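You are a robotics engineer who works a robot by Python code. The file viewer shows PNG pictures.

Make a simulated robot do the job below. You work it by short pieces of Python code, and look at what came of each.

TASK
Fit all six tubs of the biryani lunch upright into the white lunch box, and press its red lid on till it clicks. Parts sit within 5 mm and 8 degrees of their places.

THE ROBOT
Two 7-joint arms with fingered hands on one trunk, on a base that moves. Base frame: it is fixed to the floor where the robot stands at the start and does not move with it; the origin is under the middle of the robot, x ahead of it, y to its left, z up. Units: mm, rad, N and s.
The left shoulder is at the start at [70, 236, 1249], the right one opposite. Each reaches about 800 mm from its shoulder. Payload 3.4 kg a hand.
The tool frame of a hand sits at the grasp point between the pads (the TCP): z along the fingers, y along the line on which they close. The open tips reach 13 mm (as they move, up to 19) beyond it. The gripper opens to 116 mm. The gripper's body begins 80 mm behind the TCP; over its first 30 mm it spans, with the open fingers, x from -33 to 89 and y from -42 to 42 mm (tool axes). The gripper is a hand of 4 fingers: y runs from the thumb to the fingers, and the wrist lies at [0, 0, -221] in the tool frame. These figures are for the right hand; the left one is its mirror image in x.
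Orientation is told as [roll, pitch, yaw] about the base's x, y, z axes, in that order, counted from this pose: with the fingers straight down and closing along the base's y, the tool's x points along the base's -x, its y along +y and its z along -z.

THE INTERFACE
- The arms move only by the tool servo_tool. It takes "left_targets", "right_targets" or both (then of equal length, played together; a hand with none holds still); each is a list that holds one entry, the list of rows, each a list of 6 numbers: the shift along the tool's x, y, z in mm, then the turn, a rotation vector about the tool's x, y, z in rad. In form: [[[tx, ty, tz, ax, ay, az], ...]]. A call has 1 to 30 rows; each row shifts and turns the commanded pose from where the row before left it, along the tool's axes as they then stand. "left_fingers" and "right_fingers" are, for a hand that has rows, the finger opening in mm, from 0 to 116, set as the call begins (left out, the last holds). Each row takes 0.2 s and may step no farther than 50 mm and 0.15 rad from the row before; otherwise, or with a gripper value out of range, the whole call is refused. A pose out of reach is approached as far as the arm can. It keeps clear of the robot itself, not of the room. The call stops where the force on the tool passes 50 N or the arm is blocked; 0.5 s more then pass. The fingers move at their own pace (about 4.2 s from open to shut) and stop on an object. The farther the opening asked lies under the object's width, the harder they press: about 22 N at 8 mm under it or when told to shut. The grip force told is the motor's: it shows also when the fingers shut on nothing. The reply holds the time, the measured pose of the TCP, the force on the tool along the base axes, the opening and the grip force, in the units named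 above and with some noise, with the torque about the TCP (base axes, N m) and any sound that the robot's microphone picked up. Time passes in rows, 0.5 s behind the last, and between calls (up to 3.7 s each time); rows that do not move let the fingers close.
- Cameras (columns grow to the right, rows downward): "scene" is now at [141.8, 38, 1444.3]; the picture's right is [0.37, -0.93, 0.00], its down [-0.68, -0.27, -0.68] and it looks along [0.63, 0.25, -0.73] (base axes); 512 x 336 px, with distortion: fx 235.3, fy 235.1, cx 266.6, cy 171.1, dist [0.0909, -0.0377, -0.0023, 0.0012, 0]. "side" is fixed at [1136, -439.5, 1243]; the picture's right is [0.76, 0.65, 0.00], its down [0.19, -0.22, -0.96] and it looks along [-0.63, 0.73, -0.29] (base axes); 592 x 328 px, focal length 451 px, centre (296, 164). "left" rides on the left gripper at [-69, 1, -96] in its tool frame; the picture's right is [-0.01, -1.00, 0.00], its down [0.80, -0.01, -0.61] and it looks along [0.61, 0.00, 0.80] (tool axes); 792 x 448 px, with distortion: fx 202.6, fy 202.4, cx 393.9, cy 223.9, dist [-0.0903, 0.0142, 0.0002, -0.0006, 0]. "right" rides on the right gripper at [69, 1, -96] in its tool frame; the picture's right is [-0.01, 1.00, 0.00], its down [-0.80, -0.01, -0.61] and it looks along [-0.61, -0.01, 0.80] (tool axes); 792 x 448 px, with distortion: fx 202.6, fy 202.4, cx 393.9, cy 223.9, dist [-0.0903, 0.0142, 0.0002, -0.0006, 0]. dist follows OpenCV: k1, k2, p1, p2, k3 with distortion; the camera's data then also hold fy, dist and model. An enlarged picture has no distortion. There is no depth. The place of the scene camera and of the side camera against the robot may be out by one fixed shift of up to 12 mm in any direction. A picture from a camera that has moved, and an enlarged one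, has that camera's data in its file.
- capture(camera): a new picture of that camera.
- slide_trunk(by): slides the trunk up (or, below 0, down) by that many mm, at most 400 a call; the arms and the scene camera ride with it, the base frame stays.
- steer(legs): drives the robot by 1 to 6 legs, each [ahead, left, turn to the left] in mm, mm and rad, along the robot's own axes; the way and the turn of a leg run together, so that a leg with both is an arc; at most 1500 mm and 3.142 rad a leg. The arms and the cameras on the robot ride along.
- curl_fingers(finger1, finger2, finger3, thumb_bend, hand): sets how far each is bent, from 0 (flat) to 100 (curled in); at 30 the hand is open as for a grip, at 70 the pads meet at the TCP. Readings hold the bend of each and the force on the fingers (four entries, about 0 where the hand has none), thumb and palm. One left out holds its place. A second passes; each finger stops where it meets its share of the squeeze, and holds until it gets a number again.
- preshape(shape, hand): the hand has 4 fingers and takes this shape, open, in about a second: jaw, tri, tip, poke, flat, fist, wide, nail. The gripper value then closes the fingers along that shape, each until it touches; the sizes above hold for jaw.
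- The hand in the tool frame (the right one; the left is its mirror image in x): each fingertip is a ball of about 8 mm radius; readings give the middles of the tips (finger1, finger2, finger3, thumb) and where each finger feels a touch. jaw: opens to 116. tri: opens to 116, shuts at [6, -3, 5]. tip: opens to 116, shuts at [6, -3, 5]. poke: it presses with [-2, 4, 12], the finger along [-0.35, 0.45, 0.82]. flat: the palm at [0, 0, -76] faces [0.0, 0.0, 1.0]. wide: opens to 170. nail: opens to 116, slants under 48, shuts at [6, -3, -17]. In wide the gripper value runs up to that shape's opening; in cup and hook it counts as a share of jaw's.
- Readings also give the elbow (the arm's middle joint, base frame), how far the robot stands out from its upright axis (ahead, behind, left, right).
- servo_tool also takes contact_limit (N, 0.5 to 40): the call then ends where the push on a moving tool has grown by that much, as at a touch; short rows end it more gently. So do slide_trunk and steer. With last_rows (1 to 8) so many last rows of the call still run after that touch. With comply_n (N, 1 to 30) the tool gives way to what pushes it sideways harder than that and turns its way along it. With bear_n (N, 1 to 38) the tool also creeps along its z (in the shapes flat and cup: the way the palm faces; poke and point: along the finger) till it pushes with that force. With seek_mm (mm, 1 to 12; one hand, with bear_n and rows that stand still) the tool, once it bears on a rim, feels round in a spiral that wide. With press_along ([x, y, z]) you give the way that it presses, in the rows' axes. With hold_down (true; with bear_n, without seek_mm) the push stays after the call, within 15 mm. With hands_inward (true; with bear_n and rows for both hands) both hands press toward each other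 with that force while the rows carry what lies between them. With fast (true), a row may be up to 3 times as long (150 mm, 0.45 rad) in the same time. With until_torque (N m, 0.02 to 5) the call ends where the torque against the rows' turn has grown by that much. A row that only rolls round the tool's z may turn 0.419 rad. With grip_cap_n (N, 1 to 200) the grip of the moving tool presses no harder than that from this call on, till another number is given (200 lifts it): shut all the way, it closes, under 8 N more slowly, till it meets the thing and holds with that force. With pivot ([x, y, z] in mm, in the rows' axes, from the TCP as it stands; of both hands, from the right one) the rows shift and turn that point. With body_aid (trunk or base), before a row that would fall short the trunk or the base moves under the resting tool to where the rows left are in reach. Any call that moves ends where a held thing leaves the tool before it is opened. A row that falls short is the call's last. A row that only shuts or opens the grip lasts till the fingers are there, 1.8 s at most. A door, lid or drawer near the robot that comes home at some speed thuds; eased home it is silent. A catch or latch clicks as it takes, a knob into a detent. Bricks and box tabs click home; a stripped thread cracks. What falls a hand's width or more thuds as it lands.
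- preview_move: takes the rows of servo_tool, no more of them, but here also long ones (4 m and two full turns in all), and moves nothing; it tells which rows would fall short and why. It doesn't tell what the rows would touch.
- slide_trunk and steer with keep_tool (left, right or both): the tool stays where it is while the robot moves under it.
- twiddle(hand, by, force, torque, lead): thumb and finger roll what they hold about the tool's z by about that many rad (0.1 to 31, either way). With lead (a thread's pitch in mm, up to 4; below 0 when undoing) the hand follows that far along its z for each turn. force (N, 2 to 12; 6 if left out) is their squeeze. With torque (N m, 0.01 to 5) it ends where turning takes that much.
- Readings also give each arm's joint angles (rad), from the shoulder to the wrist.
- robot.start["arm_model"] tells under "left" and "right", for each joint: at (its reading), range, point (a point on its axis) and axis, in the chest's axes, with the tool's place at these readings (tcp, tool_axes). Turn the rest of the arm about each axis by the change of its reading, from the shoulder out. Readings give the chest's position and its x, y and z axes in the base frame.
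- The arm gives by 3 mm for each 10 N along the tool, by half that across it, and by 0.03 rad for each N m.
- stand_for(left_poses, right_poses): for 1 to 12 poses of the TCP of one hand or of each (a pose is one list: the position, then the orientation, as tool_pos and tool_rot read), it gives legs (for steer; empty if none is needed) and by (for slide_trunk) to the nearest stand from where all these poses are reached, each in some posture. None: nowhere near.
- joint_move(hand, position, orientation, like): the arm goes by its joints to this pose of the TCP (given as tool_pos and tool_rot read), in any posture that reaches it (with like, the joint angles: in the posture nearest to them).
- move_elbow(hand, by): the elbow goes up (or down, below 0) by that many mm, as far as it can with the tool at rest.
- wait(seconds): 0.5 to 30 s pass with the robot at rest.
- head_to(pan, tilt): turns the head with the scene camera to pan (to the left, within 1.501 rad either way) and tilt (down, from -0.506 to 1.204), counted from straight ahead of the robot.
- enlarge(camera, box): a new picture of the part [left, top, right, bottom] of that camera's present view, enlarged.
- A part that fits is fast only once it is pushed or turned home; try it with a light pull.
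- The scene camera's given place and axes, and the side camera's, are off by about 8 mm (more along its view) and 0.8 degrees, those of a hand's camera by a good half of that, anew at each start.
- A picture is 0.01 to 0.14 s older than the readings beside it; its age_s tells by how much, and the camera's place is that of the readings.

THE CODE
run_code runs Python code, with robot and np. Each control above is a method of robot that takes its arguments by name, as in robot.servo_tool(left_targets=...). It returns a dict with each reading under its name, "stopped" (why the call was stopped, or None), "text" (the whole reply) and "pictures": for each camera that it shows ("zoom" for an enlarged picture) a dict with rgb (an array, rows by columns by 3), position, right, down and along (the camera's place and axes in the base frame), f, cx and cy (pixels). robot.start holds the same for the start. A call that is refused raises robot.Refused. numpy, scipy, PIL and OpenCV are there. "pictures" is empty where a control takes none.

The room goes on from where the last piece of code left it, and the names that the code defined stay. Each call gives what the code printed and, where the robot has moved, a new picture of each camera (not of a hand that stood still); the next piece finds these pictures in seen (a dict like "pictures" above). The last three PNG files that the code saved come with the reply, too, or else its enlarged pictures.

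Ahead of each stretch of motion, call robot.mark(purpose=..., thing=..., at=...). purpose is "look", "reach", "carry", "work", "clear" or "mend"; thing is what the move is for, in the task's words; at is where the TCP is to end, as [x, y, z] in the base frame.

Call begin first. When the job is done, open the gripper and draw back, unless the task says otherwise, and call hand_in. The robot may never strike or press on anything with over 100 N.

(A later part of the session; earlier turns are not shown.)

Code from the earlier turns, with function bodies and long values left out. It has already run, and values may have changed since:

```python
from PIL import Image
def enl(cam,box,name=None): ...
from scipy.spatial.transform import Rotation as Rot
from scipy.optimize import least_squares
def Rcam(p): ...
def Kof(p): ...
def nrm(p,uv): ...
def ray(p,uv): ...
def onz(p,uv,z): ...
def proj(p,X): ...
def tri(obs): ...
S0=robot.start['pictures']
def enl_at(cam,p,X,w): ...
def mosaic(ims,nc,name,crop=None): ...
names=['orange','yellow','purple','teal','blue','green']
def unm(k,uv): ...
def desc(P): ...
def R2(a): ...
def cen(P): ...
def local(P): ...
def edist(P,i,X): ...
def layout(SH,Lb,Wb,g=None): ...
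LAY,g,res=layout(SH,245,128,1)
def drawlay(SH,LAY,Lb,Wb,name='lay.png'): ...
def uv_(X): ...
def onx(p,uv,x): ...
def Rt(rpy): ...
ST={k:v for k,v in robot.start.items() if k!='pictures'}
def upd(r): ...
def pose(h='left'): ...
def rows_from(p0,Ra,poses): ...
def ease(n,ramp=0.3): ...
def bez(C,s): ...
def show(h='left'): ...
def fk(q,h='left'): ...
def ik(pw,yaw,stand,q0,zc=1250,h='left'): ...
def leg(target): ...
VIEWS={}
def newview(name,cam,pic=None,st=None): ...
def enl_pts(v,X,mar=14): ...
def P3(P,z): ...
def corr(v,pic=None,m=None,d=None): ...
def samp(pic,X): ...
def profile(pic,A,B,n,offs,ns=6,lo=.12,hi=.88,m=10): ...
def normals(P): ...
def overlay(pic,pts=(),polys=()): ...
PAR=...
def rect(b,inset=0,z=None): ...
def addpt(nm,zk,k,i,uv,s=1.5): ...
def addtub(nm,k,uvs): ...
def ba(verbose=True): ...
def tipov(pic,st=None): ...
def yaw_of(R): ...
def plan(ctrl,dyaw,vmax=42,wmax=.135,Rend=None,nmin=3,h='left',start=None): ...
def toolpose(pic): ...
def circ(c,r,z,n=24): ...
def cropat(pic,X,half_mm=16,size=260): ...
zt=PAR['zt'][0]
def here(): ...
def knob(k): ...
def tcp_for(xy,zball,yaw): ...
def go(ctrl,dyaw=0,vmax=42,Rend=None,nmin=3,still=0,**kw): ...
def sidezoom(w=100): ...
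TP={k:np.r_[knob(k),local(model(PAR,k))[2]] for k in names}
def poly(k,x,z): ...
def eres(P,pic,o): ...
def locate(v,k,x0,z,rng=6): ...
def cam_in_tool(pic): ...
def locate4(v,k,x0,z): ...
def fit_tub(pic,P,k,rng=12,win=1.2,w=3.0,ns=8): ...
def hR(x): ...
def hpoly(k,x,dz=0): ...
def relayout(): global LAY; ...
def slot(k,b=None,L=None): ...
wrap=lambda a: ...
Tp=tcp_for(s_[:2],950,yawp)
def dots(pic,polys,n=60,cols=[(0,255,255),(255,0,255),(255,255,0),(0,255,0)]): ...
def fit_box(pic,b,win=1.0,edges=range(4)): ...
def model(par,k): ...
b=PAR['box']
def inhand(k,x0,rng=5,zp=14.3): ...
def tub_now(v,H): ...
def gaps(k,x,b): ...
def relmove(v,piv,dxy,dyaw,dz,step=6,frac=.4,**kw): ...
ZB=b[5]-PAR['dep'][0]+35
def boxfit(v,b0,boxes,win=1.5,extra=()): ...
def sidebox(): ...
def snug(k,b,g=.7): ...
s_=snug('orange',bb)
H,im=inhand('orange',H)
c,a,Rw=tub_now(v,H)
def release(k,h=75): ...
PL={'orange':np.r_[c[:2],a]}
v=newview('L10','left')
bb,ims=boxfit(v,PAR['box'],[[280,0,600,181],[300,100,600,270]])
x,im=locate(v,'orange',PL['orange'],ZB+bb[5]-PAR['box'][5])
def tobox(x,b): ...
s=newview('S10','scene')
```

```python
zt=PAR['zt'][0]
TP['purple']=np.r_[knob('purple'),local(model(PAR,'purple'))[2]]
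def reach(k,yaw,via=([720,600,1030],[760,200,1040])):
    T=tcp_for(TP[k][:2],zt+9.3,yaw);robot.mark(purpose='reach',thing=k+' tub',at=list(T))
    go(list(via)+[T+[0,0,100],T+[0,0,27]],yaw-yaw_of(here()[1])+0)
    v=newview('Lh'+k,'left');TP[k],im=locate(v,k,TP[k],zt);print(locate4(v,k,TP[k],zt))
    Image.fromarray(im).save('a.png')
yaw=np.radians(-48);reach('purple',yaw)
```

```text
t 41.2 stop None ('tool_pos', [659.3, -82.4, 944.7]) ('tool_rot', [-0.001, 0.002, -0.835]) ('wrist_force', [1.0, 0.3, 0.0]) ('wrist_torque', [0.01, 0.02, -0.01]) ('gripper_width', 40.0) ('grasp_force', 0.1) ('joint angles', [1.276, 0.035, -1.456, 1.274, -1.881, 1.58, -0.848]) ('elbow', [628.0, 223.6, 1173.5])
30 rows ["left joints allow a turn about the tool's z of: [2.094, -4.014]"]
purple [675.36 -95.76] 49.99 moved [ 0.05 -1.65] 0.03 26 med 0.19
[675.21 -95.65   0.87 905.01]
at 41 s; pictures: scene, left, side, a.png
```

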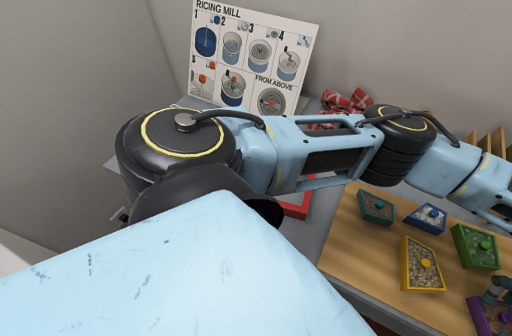

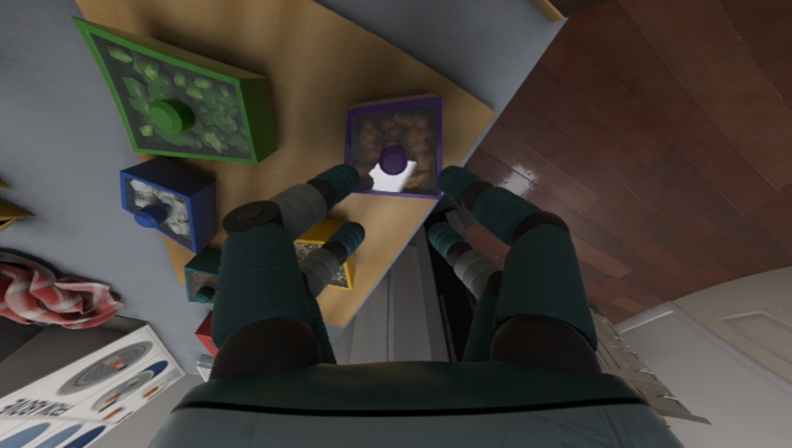

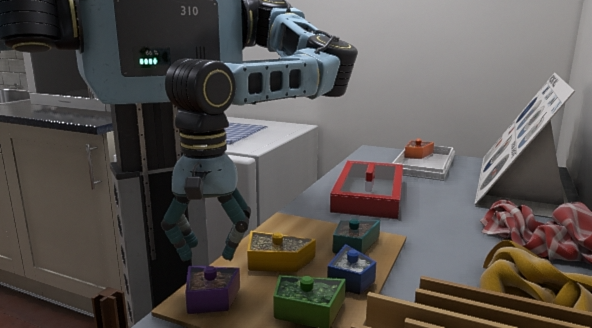

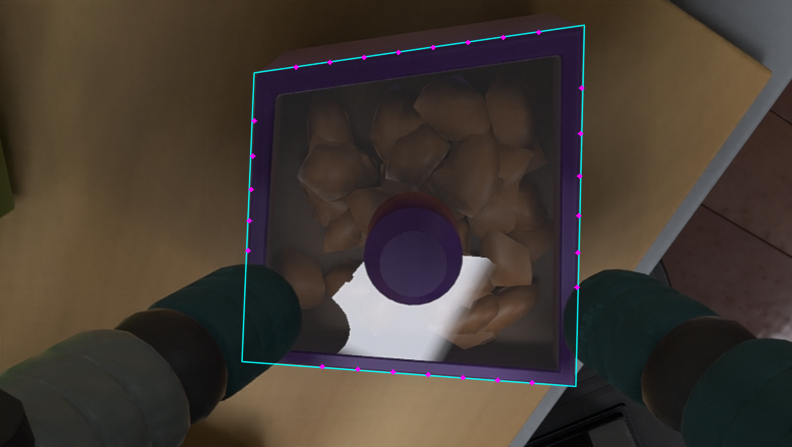

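```python
def grasp(k,yaw):
    global H
    x4=locate4(VIEWS['Lh'+k],k,TP[k],zt);zz=np.clip((x4[3]+zt)/2,zt-.8,zt+.8)
    T=tcp_for(TP[k][:2],zz+9.3,yaw)
    r=go([T+[0,0,14],T],yaw-yaw_of(here()[1]),vmax=5,contact_limit=3)
    v=newview('Lg'+k,'left');x,im=locate(v,k,TP[k],zt);x4=locate4(v,k,x,zt);p,R=toolpose(v['pic'])
    kt=R.T@(np.r_[x4[:2],(x4[3]+zt)/2]-p);print('knob in tool',kt,x4[3]);Image.fromarray(im).save('a.png')
    e=kt-[-19,0,14.3]
    if r['stopped'] or np.abs(e).max()>2.5: print('NOT closing');return False
    first=[float(u) for u in e]+[0,0,0] if np.abs(e).max()>.6 else [0.]*6
    r=upd(robot.servo_tool(left_targets=[[first]+[[0]*6]*(6 if any(first) else 2)],left_fingers=8,grip_cap_n=16));show()
    print({k:ST.get('left_'+k) for k in('finger forces','touch')})
    H,im=inhand(k,np.array([-19,0,14.3,x[2]-yaw_of(R),0,0]),rng=2)
    mosaic([sidezoom(130)['rgb'],im],2,'a.png');return True
grasp('purple',yaw)
```

```text
t 43.2 stop None ('tool_pos', [664.0, -82.4, 920.2]) ('tool_rot', [-0.001, 0.005, -0.844]) ('wrist_force', [1.3, 0.4, -1.1]) ('wrist_torque', [0.0, 0.03, 0.03]) ('gripper_width', 40.0) ('grasp_force', 0.0) ('joint angles', [1.244, 0.03, -1.485, 1.232, -1.902, 1.532, -0.88]) ('elbow', [625.5, 221.4, 1166.1])
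7 rows ["left joints allow a turn about the tool's z of: [2.094, -4.189]"]
purple [676.97 -95.52] 50.2 moved [1.61 0.24] 0.21 19 med 0.12
knob in tool [-18.78  -0.09  13.87] 904.7823350559714
t 44.6 stop None ('tool_pos', [664.0, -82.6, 920.1]) ('tool_rot', [0.0, 0.005, -0.844]) ('wrist_force', [0.3, 0.2, 0.0]) ('wrist_torque', [-0.04, -0.01, -0.02]) ('gripper_width', 14.8) ('grasp_force', 16.5) ('joint angles', [1.244, 0.028, -1.485, 1.23, -1.902, 1.532, -0.88]) ('elbow', [626.6, 221.1, 1162.4])
{'finger forces': [14.2, 0.0, 0.0, 0.0, 14.2, 0.0], 'touch': [[-17.6, 9.2, 3.4], None, None, [-19.1, -8.4, 3.2]]}
inhand purple [-18.65   0.4   14.08] [99.22  0.04  0.09] [10  2  2  6] 0.01
at 45 s; pictures: scene, left, side, a.png
```

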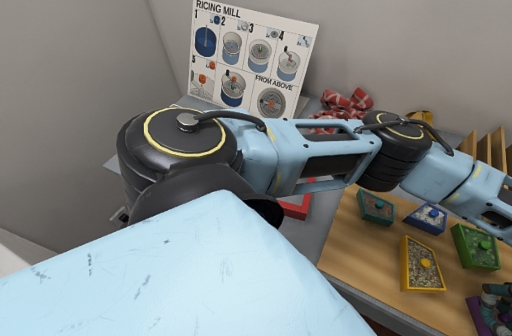

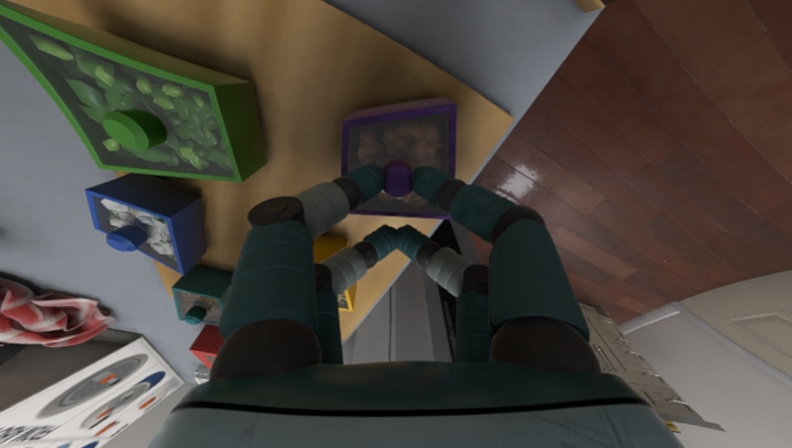

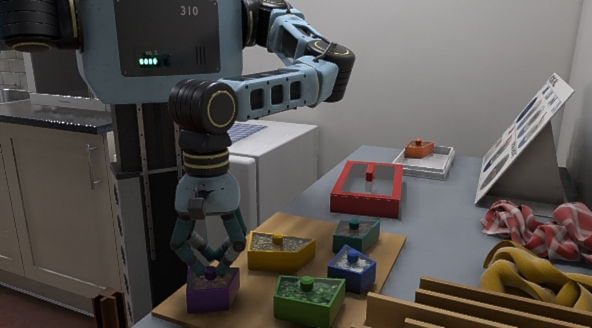

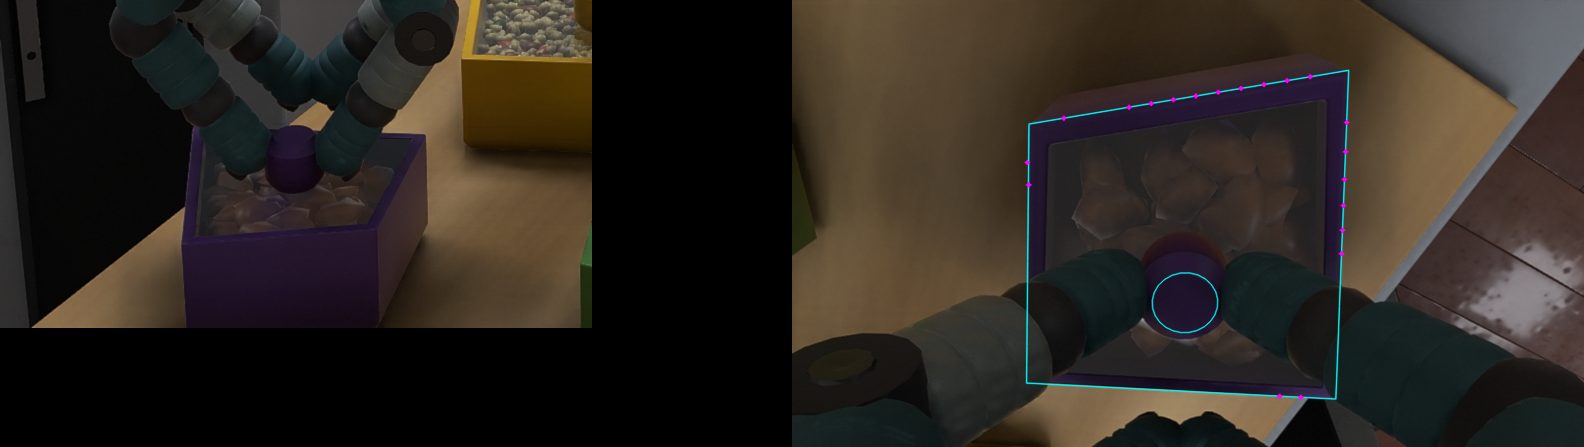

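```python
PAR['box'][:2]+=[.6,-.3]
def rowposes(rows,start):
    p,R=start;out=[]
    for r_ in rows: p=p+R@r_[:3];R=R@Rot.from_rotvec(r_[3:]).as_matrix();out.append(p)
    return np.array(out)
def carry(k,dy=None,hover=12):
    global H,Tp
    p,R=here();s_=slot(k);y0=yaw_of(R);d=wrap(s_[2]-H[3]-y0)
    if dy is not None: d=dy+wrap(d-dy)
    Tp=np.r_[s_[:2],ZB+35+hover]-Rt([0,0,y0+d])@H[:3]
    ctrl=[p+[0,0,110],p+[0,0,125],[800,330,1010],[700,560,1010],Tp+[0,0,85],Tp+[0,0,70],Tp]
    rows=plan(ctrl,d,vmax=47,wmax=.147,start=(p,R));P=rowposes(rows,(p,R))
    print(len(rows),[(int(np.linalg.norm(q[:2]-p[:2])),int(q[2])) for q in P[:8]],[(int(np.linalg.norm(q[:2]-Tp[:2])),int(q[2])) for q in P[-8:]])
    robot.mark(purpose='carry',thing=k+' tub',at=[*Tp[:2],916])
    r=upd(robot.preview_move(left_targets=[rows]));assert 'every row' in r['text'],r['text']
    r=upd(robot.servo_tool(left_targets=[rows]));show()
def survey(k,nm,others=()):
    global H,v,bb,c,a
    v=newview(nm,'left');H,im=inhand(k,H,rng=2)
    P=rect(PAR['box']);X=np.concatenate([np.linspace(P[i],P[(i+1)%4],30) for i in range(4)]);pc=corr(v);cc=(X-pc['position'])@Rcam(pc);X=X[cc[:,2]>.3*np.linalg.norm(cc,axis=1)];uv=proj(pc,X);uv=uv[(uv[:,0]>0)&(uv[:,0]<792)&(uv[:,1]>0)&(uv[:,1]<350)]
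    lo=np.maximum(uv.min(0)-10,0);hi=uv.max(0)+10;w=int(max((hi[0]-lo[0])/2+10,(hi[1]-lo[1])*792/448/2+10,200));h=int(w*448/792)
    bxs=[[int(np.clip(x,0,792-w)),int(y),int(np.clip(x,0,792-w))+w,int(y)+h] for y in (lo[1],max(0,hi[1]-h)) for x in (lo[0],hi[0]-w)]
    bb,ims=boxfit(v,PAR['box'],bxs,win=2)
    for j in others:
        x,im2=locate(v,j,slot(j,bb,PL),ZB+bb[5]-PAR['box'][5],rng=2);ims.append(im2)
    c,a,Rw=tub_now(v,H);x=np.r_[c[:2],a];print('tub top above seat',(c[2]-ZB-bb[5]+PAR['box'][5]).round(1),'tilt',np.degrees(Rw[:2,2]),'off nominal (box axes)',tobox(x,bb)[:2]-LAY[k][:2],np.degrees(wrap(tobox(x,bb)[2]-LAY[k][2])).round(2));print(gaps(k,x,bb).T)
    p,R=toolpose(v['pic']);sb=sidebox()
    mosaic(ims+[im,dots(sb,[p+hpoly(k,H)@R.T])],2,'a.png')
carry('purple');survey('purple','Lp1')
```

```text
25 [(0, 924), (0, 938), (2, 958), (15, 982), (44, 1000), (85, 1010), (130, 1015), (175, 1018)] [(146, 1024), (102, 1024), (60, 1023), (25, 1017), (4, 1001), (0, 981), (0, 968), (0, 962)]
t 50.8 stop None ('tool_pos', [620.7, 678.7, 962.3]) ('tool_rot', [-0.004, -0.003, 0.133]) ('wrist_force', [0.8, 0.4, 0.4]) ('wrist_torque', [-0.01, -0.02, 0.01]) ('gripper_width', 14.8) ('grasp_force', 16.2) ('joint angles', [1.215, 2.19, -1.642, 1.698, -1.396, 1.183, -1.634]) ('elbow', [346.8, 599.7, 1292.4])
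inhand purple [-18.69   0.34  14.2 ] [99.27  0.3  -0.2 ] [12  6  8  6] 0.01
box shift [ 0.88 -1.56] 0.02 1.05 [50 16 16  0]
tub top above seat 47.1 tilt [-0.52  0.66] off nominal (box axes) [3.64 2.22] 0.22
[[ 5.42 60.85 78.    5.04]
 [ 3.67  3.9  57.33 52.49]]
at 51 s; pictures: scene, left, side, a.png
```

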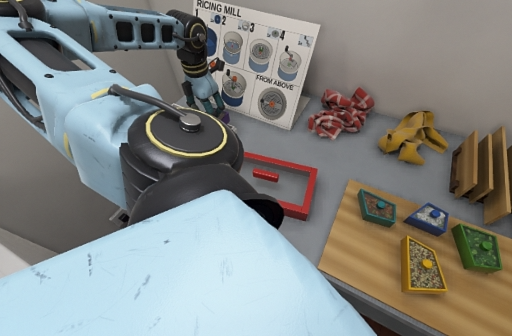

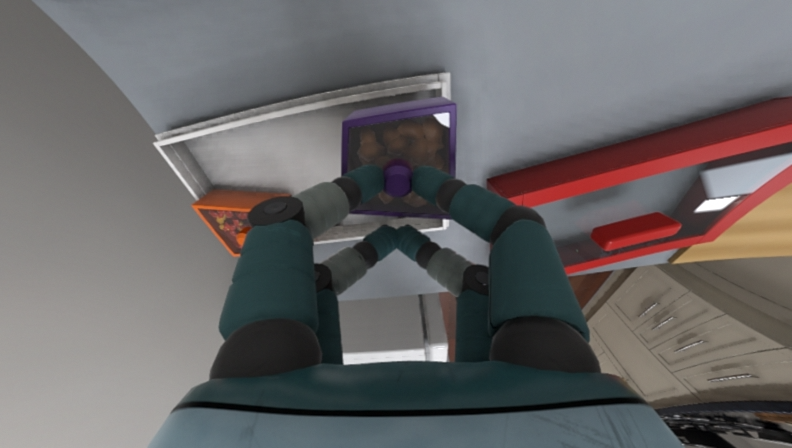

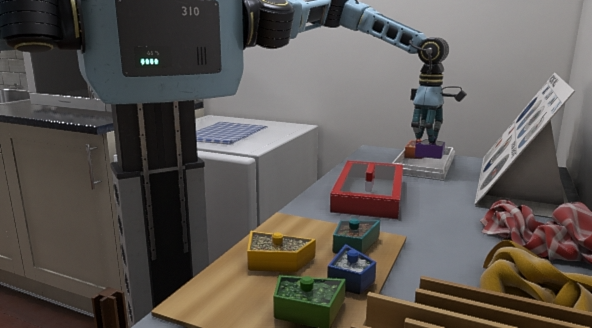

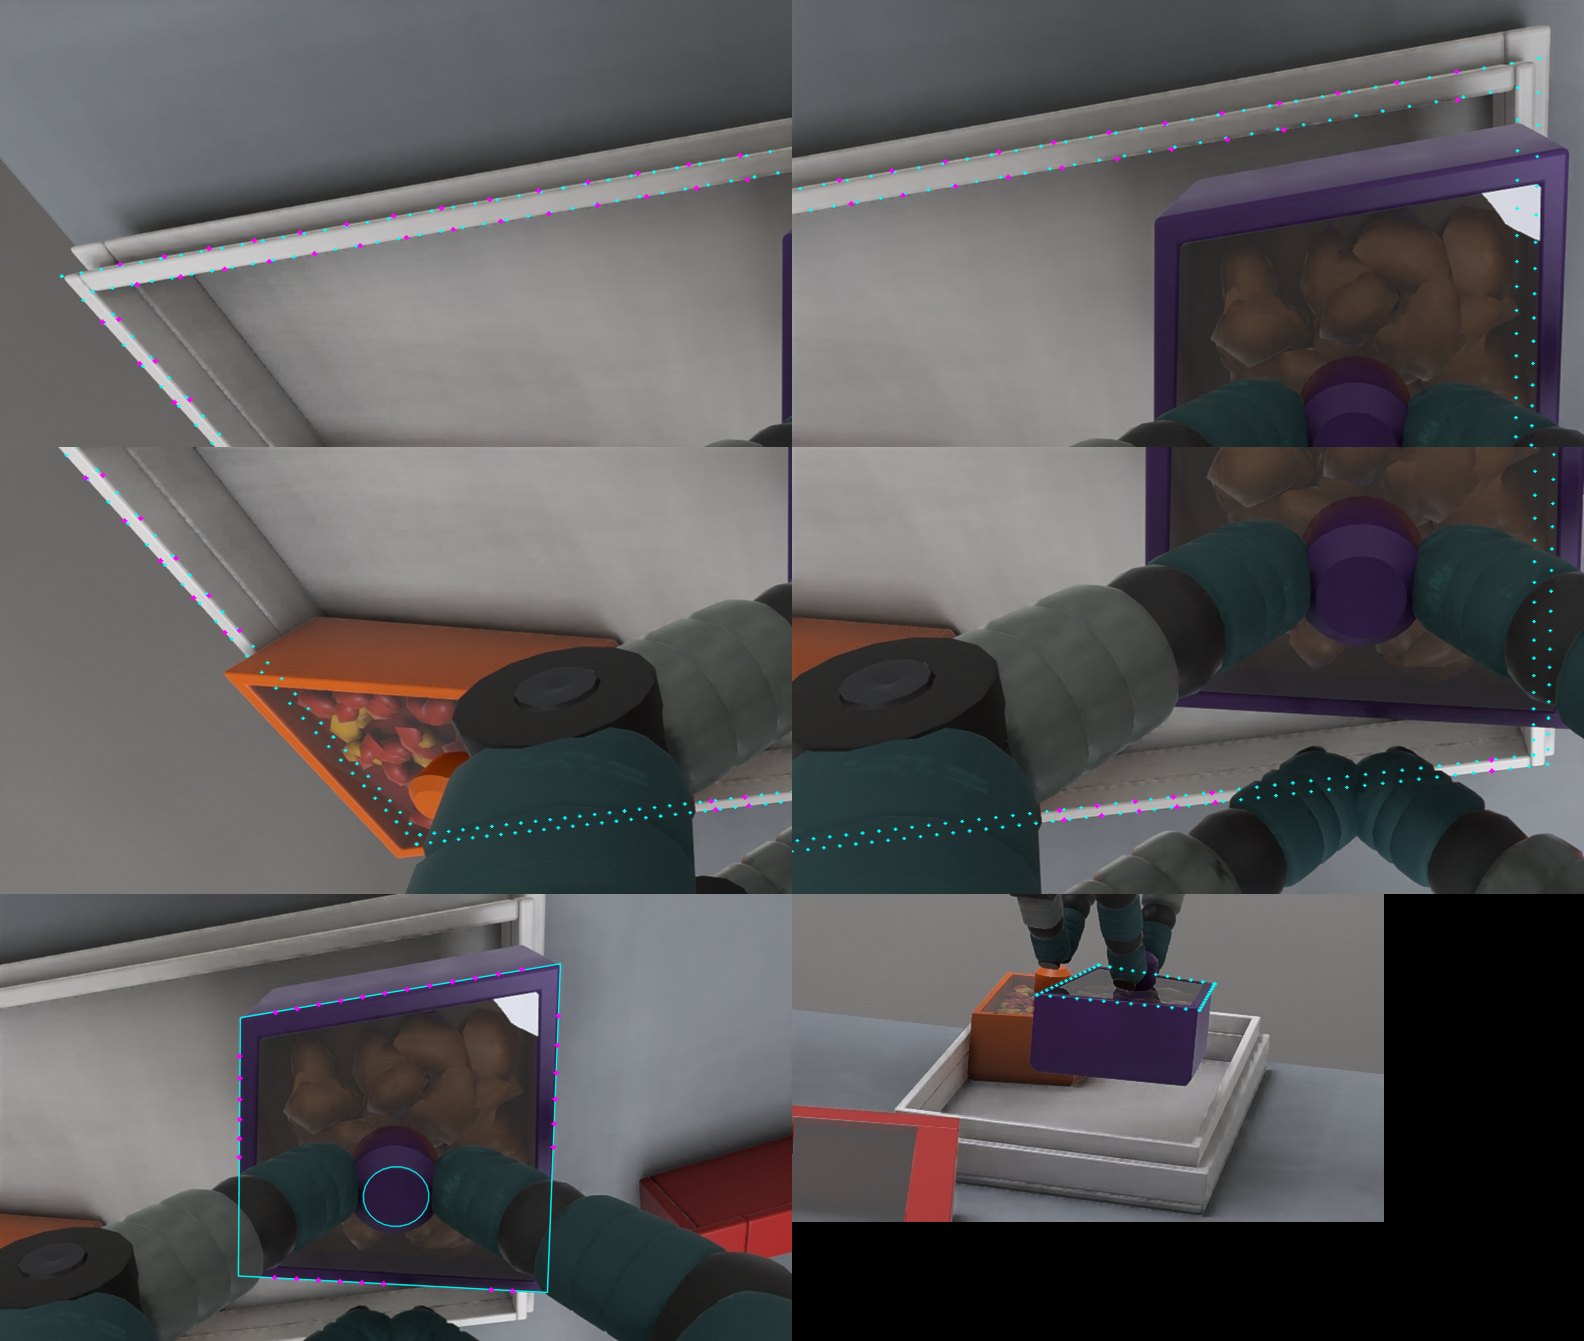

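```python
def lower(k,off=(0,0),above=3.5):
    s_=slot(k,bb);d=s_[:2]+R2(bb[2])@np.array(off)-c[:2]
    return relmove(v,c,d,wrap(s_[2]-a),ZB+(bb[5]-PAR['box'][5])/2+above-c[2],frac=.28,contact_limit=4)
r=lower('purple',(.4,0));survey('purple','Lp2')
```

```text
t 53.3 stop None ('tool_pos', [623.9, 677.0, 919.7]) ('tool_rot', [-0.004, -0.003, 0.133]) ('wrist_force', [0.8, -0.7, -0.4]) ('wrist_torque', [0.01, 0.04, -0.02]) ('gripper_width', 14.9) ('grasp_force', 17.1) ('joint angles', [1.206, 2.11, -1.758, 1.649, -1.398, 1.058, -1.625]) ('elbow', [364.5, 601.6, 1283.7])
[]
inhand purple [-18.5    0.28  14.19] [99.01  0.23  0.63] [12  6  8  6] 0.0
box shift [ 0.43 -0.34] -0.02 0.56 [39  6  8  6]
tub top above seat 3.5 tilt [0.29 0.69] off nominal (box axes) [-0.64 -0.76] 0.07
[[ 1.06 56.5  73.79  0.86]
 [ 0.78  0.86 54.25 55.39]]
at 53 s; pictures: scene, left, side, a.png
```

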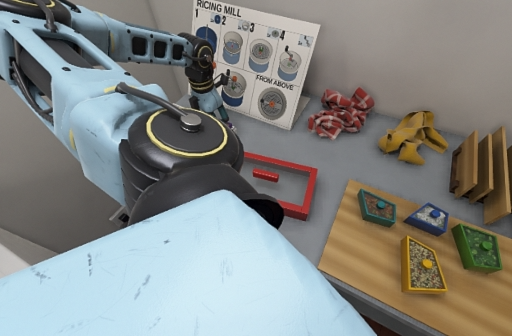

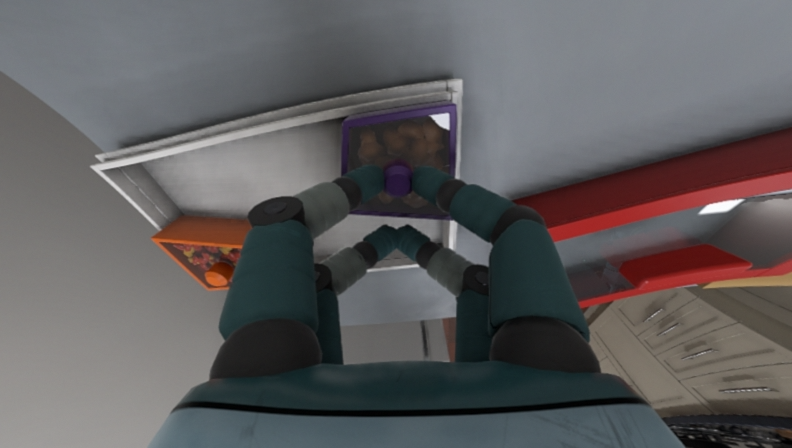

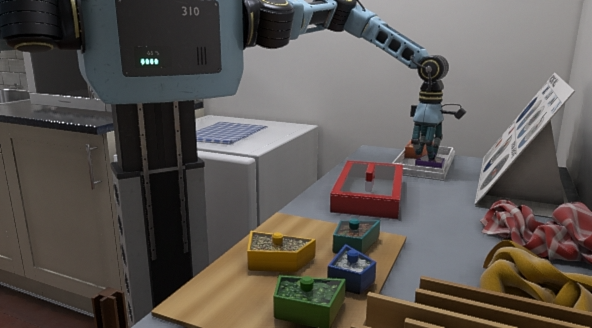

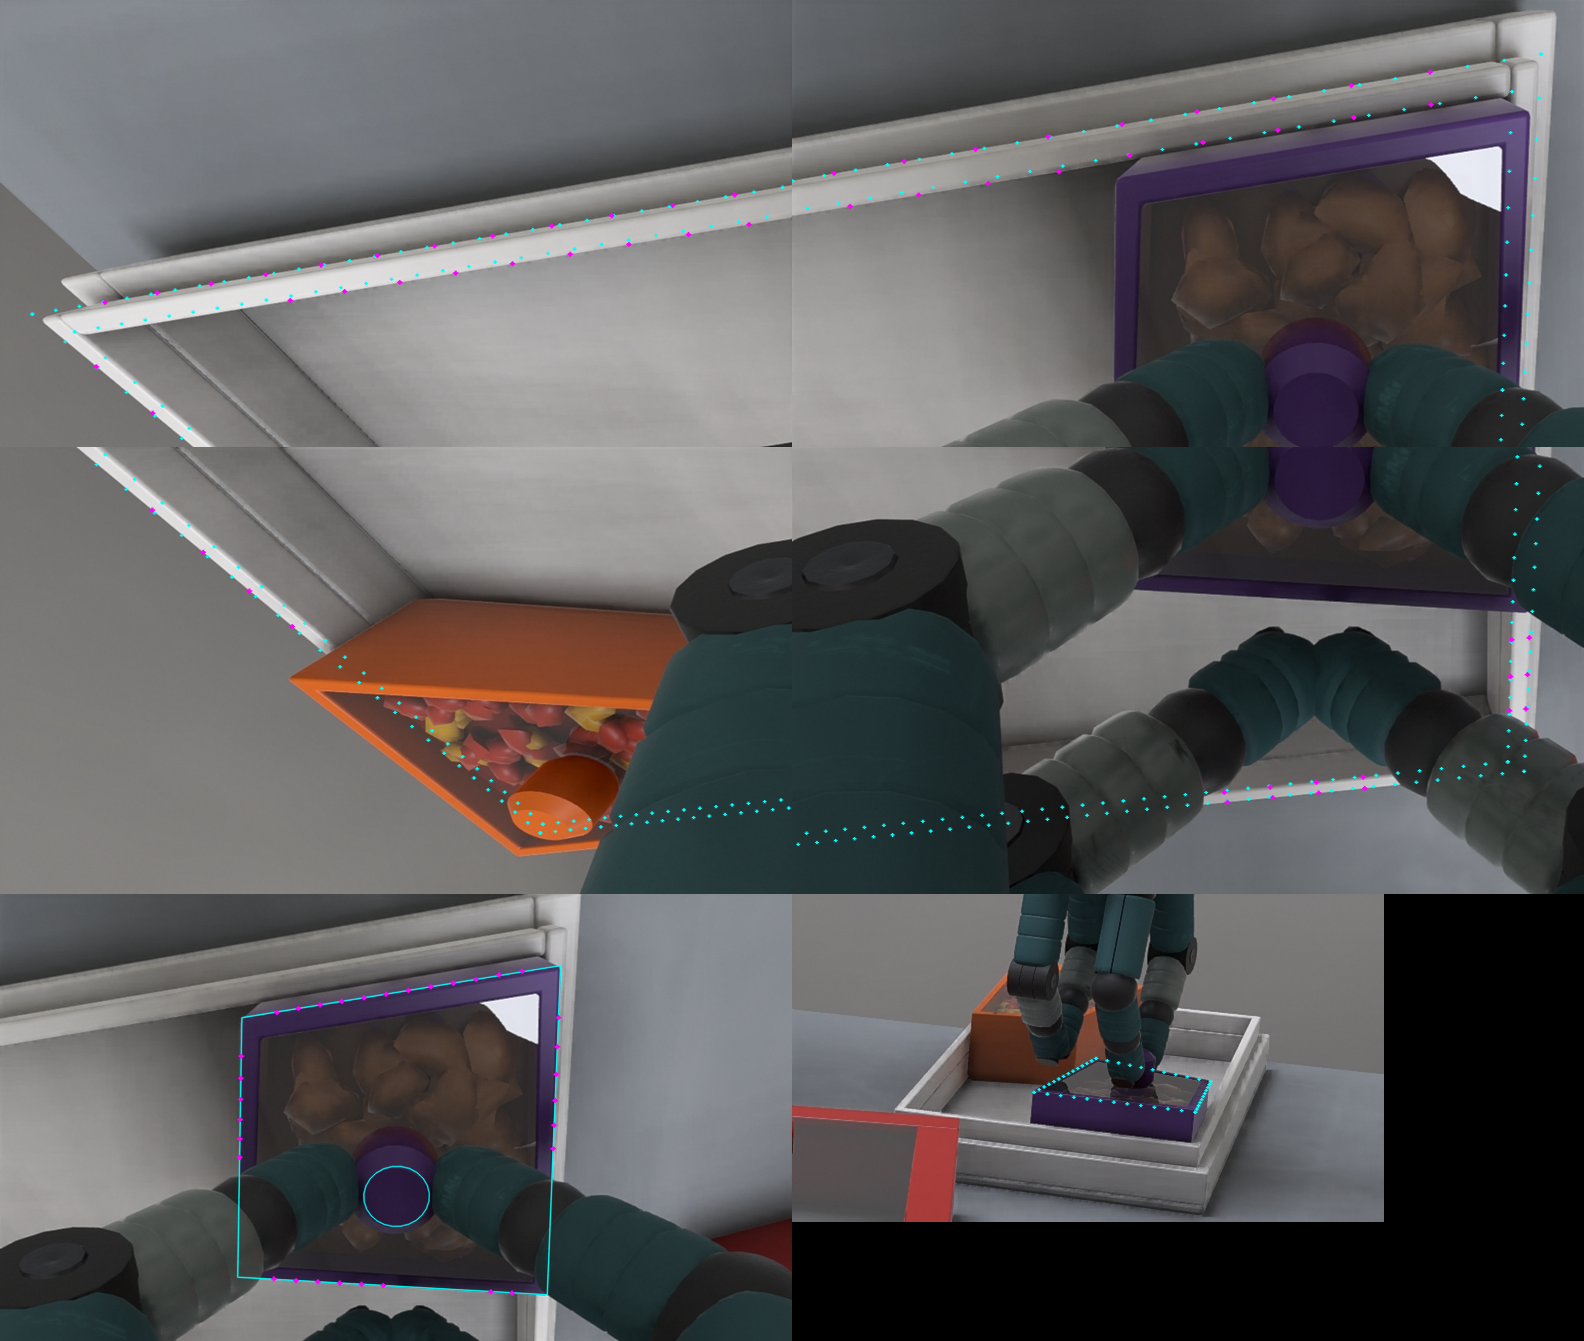

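```python
def setdown(k,dxy=(0,0),dyaw=0):
    h=c[2]-ZB-(bb[5]-PAR['box'][5])/2
    r=relmove(v,c,R2(bb[2])@np.array(dxy,float),dyaw,-(h+1.8),step=1.5,contact_limit=3)
    z=ST['left_tool_pos'][2]-H[2];print('tub top',z,ZB);return abs(z-ZB)<2
def after(k,nm):
    global v,bb
    PL[k]=LAY[k].copy();v=newview(nm,'left');P=proj(corr(v),rect(PAR['box']));lo=np.maximum(P.min(0)-10,0);hi=np.minimum(P.max(0)+10,[792,350])
    w=int(max((hi[0]-lo[0])/2+10,(hi[1]-lo[1])*792/448/2+10,200));h=int(w*448/792)
    bxs=[[int(np.clip(x,0,792-w)),int(y),int(np.clip(x,0,792-w))+w,int(y)+h] for y in (lo[1],max(0,hi[1]-h)) for x in (lo[0],hi[0]-w)]
    bb,ims=boxfit(v,PAR['box'],bxs,win=2);ims=[]
    for j in PL:
        x,im=locate(v,j,slot(j,bb,PL),ZB+bb[5]-PAR['box'][5],rng=2);ims.append(im);y=tobox(x,bb);print('   off nominal',y[:2]-LAY[j][:2],np.degrees(wrap(y[2]-LAY[j][2])).round(2))
        if j==k: PL[k]=y
    mosaic(ims+[dots(corr(v,enl_pts(v,rect(bb))),[rect(bb),rect(bb,4)]),sidebox()['rgb']],2,'a.png')
if setdown('purple'):
    release('purple');after('purple','Lp3')
print('rack tops',[tri([(corr(VIEWS['S0']),a_),(corr(VIEWS['S1']),b_),(corr(VIEWS['R0']),c_)]) for a_,b_,c_ in [((345,105),(479,129),(392,276))]])
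z=enl('side',[340,220,592,328]);z2_=enl('right',[500,210,680,320]);mosaic([z['rgb'],z2_['rgb'],enl('scene',[400,110,512,280])['rgb']],2,'b.png')
```

```text
t 54.9 stop stopped in row 5 (left hand): the force on the tool changed by as much as was asked; the commanded pose now lies on the row's line, as far along as the tool got ('tool_pos', [624.1, 675.1, 915.8]) ('tool_rot', [-0.004, -0.005, 0.131]) ('wrist_force', [0.7, -0.9, 0.9]) ('wrist_torque', [-0.02, -0.01, -0.04]) ('gripper_width', 14.9) ('grasp_force', 16.2) ('joint angles', [1.204, 2.107, -1.768, 1.648, -1.396, 1.044, -1.625]) ('elbow', [367.7, 599.9, 1287.1])
["stopped in row 5 (left hand): the force on the tool changed by as much as was asked; the commanded pose now lies on the row's line, as far along as the tool got"]
tub top 901.6065133492516 901.267980390307
t 58.0 stop None ('tool_pos', [624.0, 675.4, 990.2]) ('tool_rot', [-0.004, -0.005, 0.131]) ('wrist_force', [0.0, -0.4, 0.0]) ('wrist_torque', [-0.02, 0.02, -0.01]) ('gripper_width', 38.6) ('grasp_force', 0.0) ('joint angles', [1.162, 2.215, -1.545, 1.717, -1.36, 1.236, -1.63]) ('elbow', [343.4, 594.4, 1303.9])
box shift [-1.21 -0.79] 0.18 0.41 [64 18  0  7]
orange [534.34 815.67] -73.2 moved [-0.77  0.74] -0.13 12 med 0.02
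   off nominal [2.31 1.44] -0.01
purple [641.12 678.48] 106.68 moved [ 0.46 -0.81] -0.09 32 med 0.21
   off nominal [-0.91 -0.21] -0.09
rack tops [(array([ 651.41,   93.66, 1159.76]), [28.942600156901026, 83.27525277689806, 62.458594775954595])]
at 58 s; pictures: scene, left, side, a.png, b.png
```

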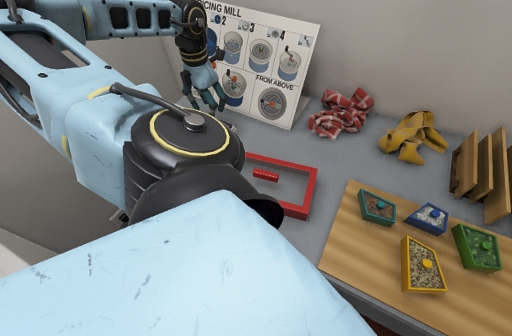

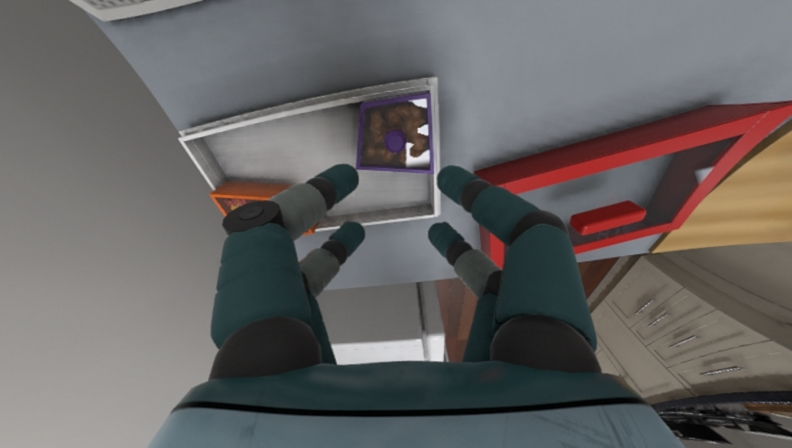

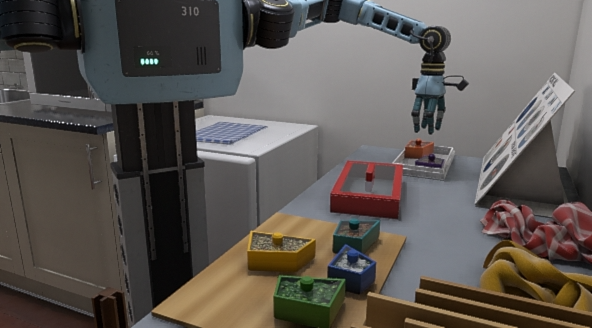

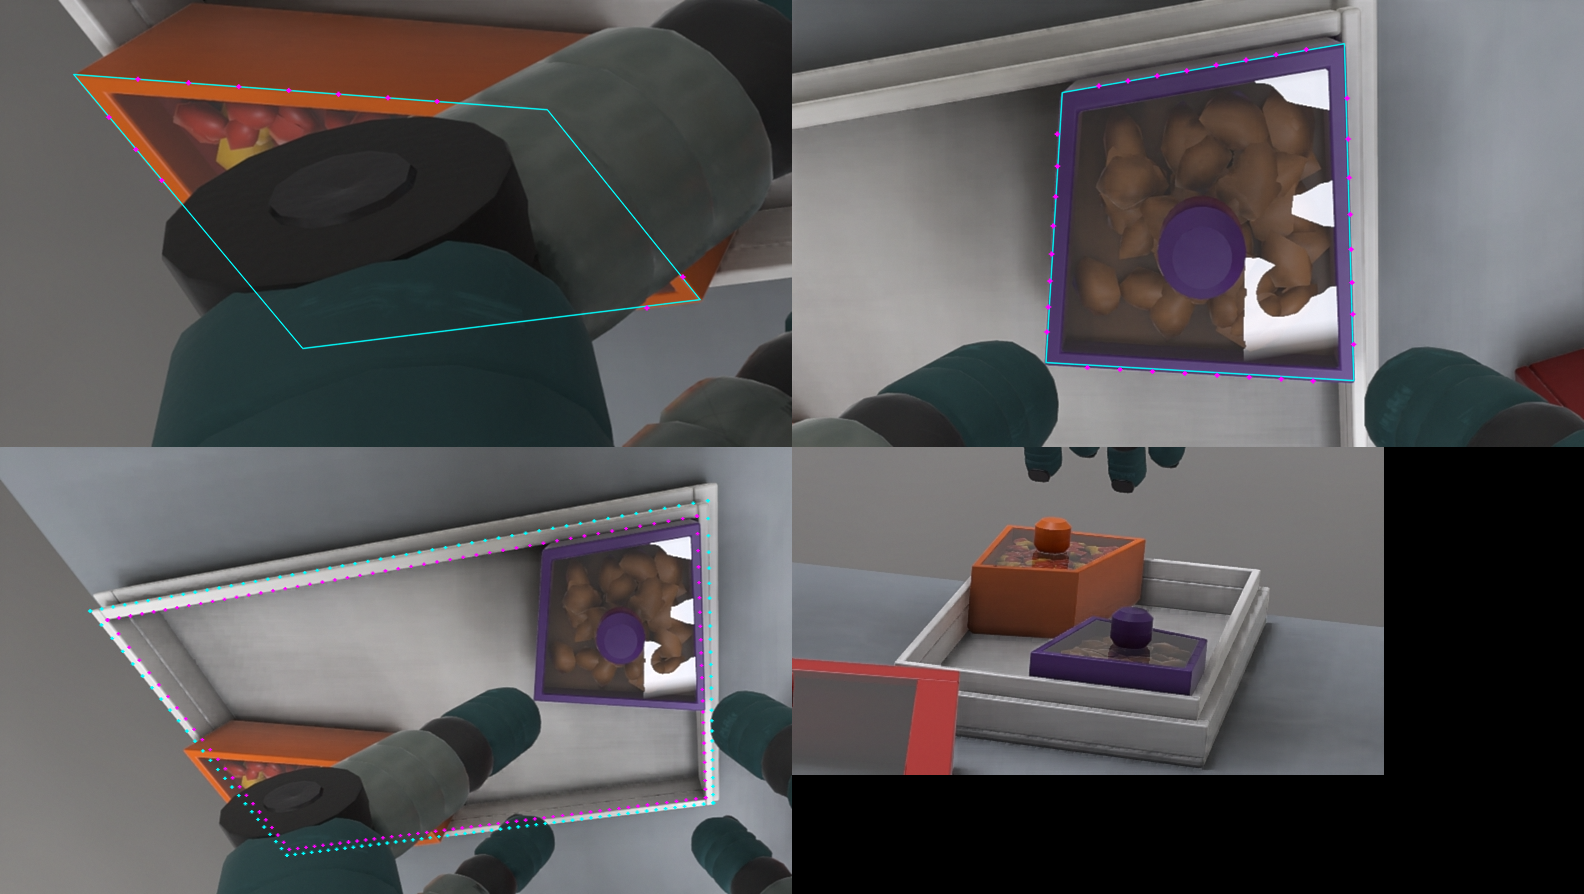

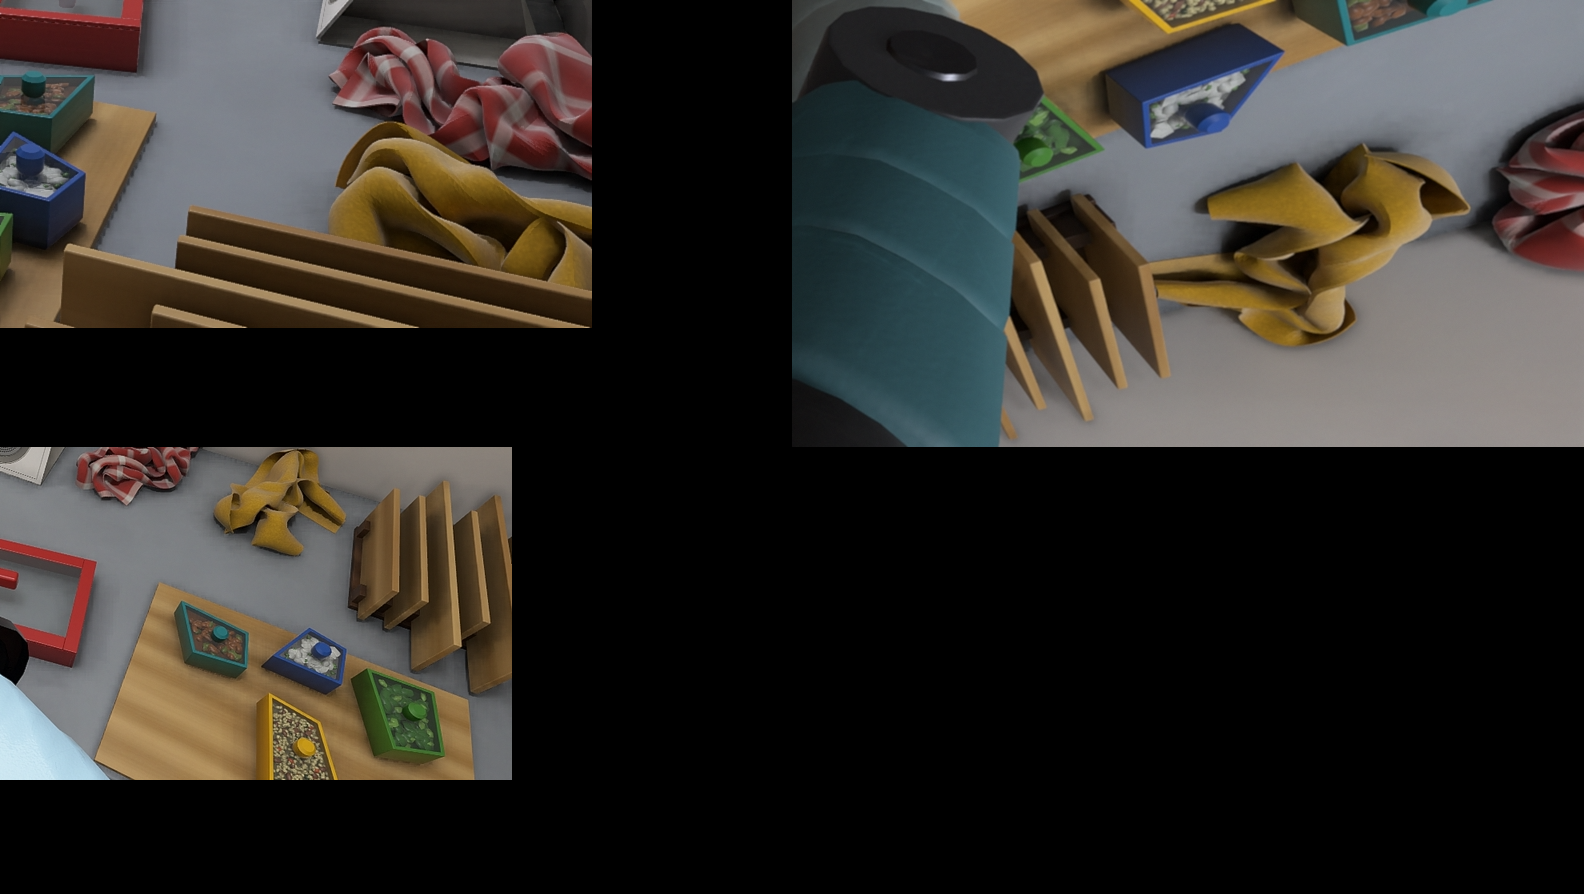

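```python
z3_=enl('scene',[400,110,512,280])
print(tri([(corr(VIEWS['D0'],z),(68,246)),(corr(VIEWS['R2'],z2_),(243,263)),(corr(VIEWS['S2'],z3_),(459,200))]))
print(tri([(corr(VIEWS['D0'],z),(190,207)),(corr(VIEWS['R2'],z2_),(352,266)),(corr(VIEWS['S2'],z3_),(396,144))]))
print(onz(corr(VIEWS['D0'],z),[(27,324)],985))
# finger clearance to neighbour knobs against hand yaw at placing
for k in ('green','teal','blue','yellow'):
    out=[]
    for yd in range(-60,300,20):
        Rw=Rt([0,0,np.radians(yd)]);s_=slot(k);T=tcp_for(s_[:2],0,np.radians(yd))
        F=np.array([[x,y,5] for x in(-19,19) for y in np.linspace(-31,31,13)])@Rw.T+T
        out.append((yd,int(min(np.linalg.norm(F[:,:2]-slot(j)[:2],axis=1).min() for j in names if j!=k)-17)))
    print(k,'turn',np.degrees(wrap(slot(k)[2]-TP[k][2])).round(),out)
```

```text
(array([886.75, -28.66, 939.77]), [1.3966963675182975, 0.4820009816541405, 1.7577475289890956])
(array([916.74,  47.14, 940.08]), [0.24925344191848525, 0.4515240694162111, 0.6013669924569711])
[[ 940.44 -144.55  985.  ]]
green turn 72.0 [(-60, 16), (-40, 7), (-20, 11), (0, 25), (20, 25), (40, 29), (60, 25), (80, 17), (100, 14), (120, 13), (140, -1), (160, 0), (180, 6), (200, 6), (220, -2), (240, 1), (260, 10), (280, 14)]
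teal turn 172.0 [(-60, 14), (-40, 10), (-20, -2), (0, 1), (20, 7), (40, 5), (60, -3), (80, 3), (100, 16), (120, 14), (140, 19), (160, 23), (180, 36), (200, 38), (220, 41), (240, 33), (260, 23), (280, 16)]
blue turn -166.0 [(-60, 15), (-40, 10), (-20, 14), (0, 27), (20, 25), (40, 20), (60, 8), (80, 10), (100, 14), (120, 15), (140, 3), (160, -3), (180, 4), (200, 6), (220, 1), (240, -3), (260, 10), (280, 14)]
yellow turn -99.0 [(-60, 15), (-40, 3), (-20, -3), (0, 4), (20, 6), (40, 1), (60, -3), (80, 10), (100, 14), (120, 15), (140, 16), (160, 18), (180, 32), (200, 33), (220, 30), (240, 20), (260, 19), (280, 14)]
at 58 s; pictures: 229_zoom.png
```

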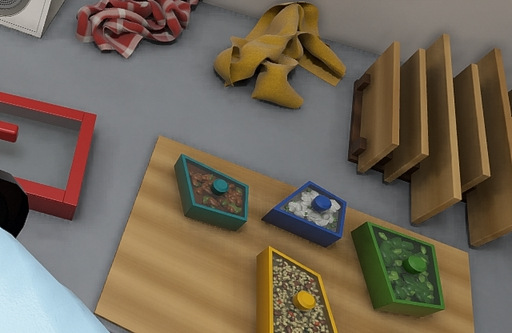

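```python
yaw=np.radians(-45);reach('green',yaw,via=([700,520,1015],[770,200,1025]))
grasp('green',yaw)
```

```text
t 63.2 stop None ('tool_pos', [776.7, -15.8, 940.8]) ('tool_rot', [0.01, 0.011, -0.786]) ('wrist_force', [0.5, 0.2, 0.0]) ('wrist_torque', [0.01, -0.01, 0.03]) ('gripper_width', 38.6) ('grasp_force', 0.1) ('joint angles', [1.297, 0.171, -1.398, 1.065, -1.873, 1.557, -1.145]) ('elbow', [642.4, 258.7, 1180.7])
23 rows ["left joints allow a turn about the tool's z of: [1.745, -4.363]"]
green [792.61 -27.51] -145.24 moved [ 0.29 -0.84] -0.11 20 med 0.02
[792.61 -27.52  -2.53 905.81]
t 65.7 stop None ('tool_pos', [781.8, -12.3, 919.9]) ('tool_rot', [0.0, -0.001, -0.787]) ('wrist_force', [-0.1, -0.6, -0.5]) ('wrist_torque', [-0.01, -0.01, -0.03]) ('gripper_width', 38.6) ('grasp_force', 0.2) ('joint angles', [1.262, 0.185, -1.408, 1.054, -1.887, 1.503, -1.164]) ('elbow', [641.5, 261.9, 1171.0])
6 rows ["left joints allow a turn about the tool's z of: [1.745, -4.538]"]
green [793.   -28.13] -145.29 moved [ 0.4  -0.61] -0.05 17 med 0.04
knob in tool [-20.29  -1.76  14.44] 904.085317390147
t 67.1 stop None ('tool_pos', [779.8, -14.7, 919.7]) ('tool_rot', [0.0, -0.001, -0.787]) ('wrist_force', [0.0, -0.2, -0.9]) ('wrist_torque', [0.0, 0.01, 0.0]) ('gripper_width', 13.2) ('grasp_force', 14.0) ('joint angles', [1.264, 0.175, -1.41, 1.042, -1.887, 1.503, -1.164]) ('elbow', [641.1, 258.9, 1172.6])
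{'finger forces': [12.4, 0.1, 0.0, 0.0, 12.3, 0.0], 'touch': [[-19.0, 10.2, 4.2], None, None, [-18.4, -8.6, 4.3]]}
inhand green [-18.81   0.57  14.02] [-100.67    0.08    0.5 ] [ 1  4 12 10] 0.01
at 67 s; pictures: scene, left, side, a.png
```

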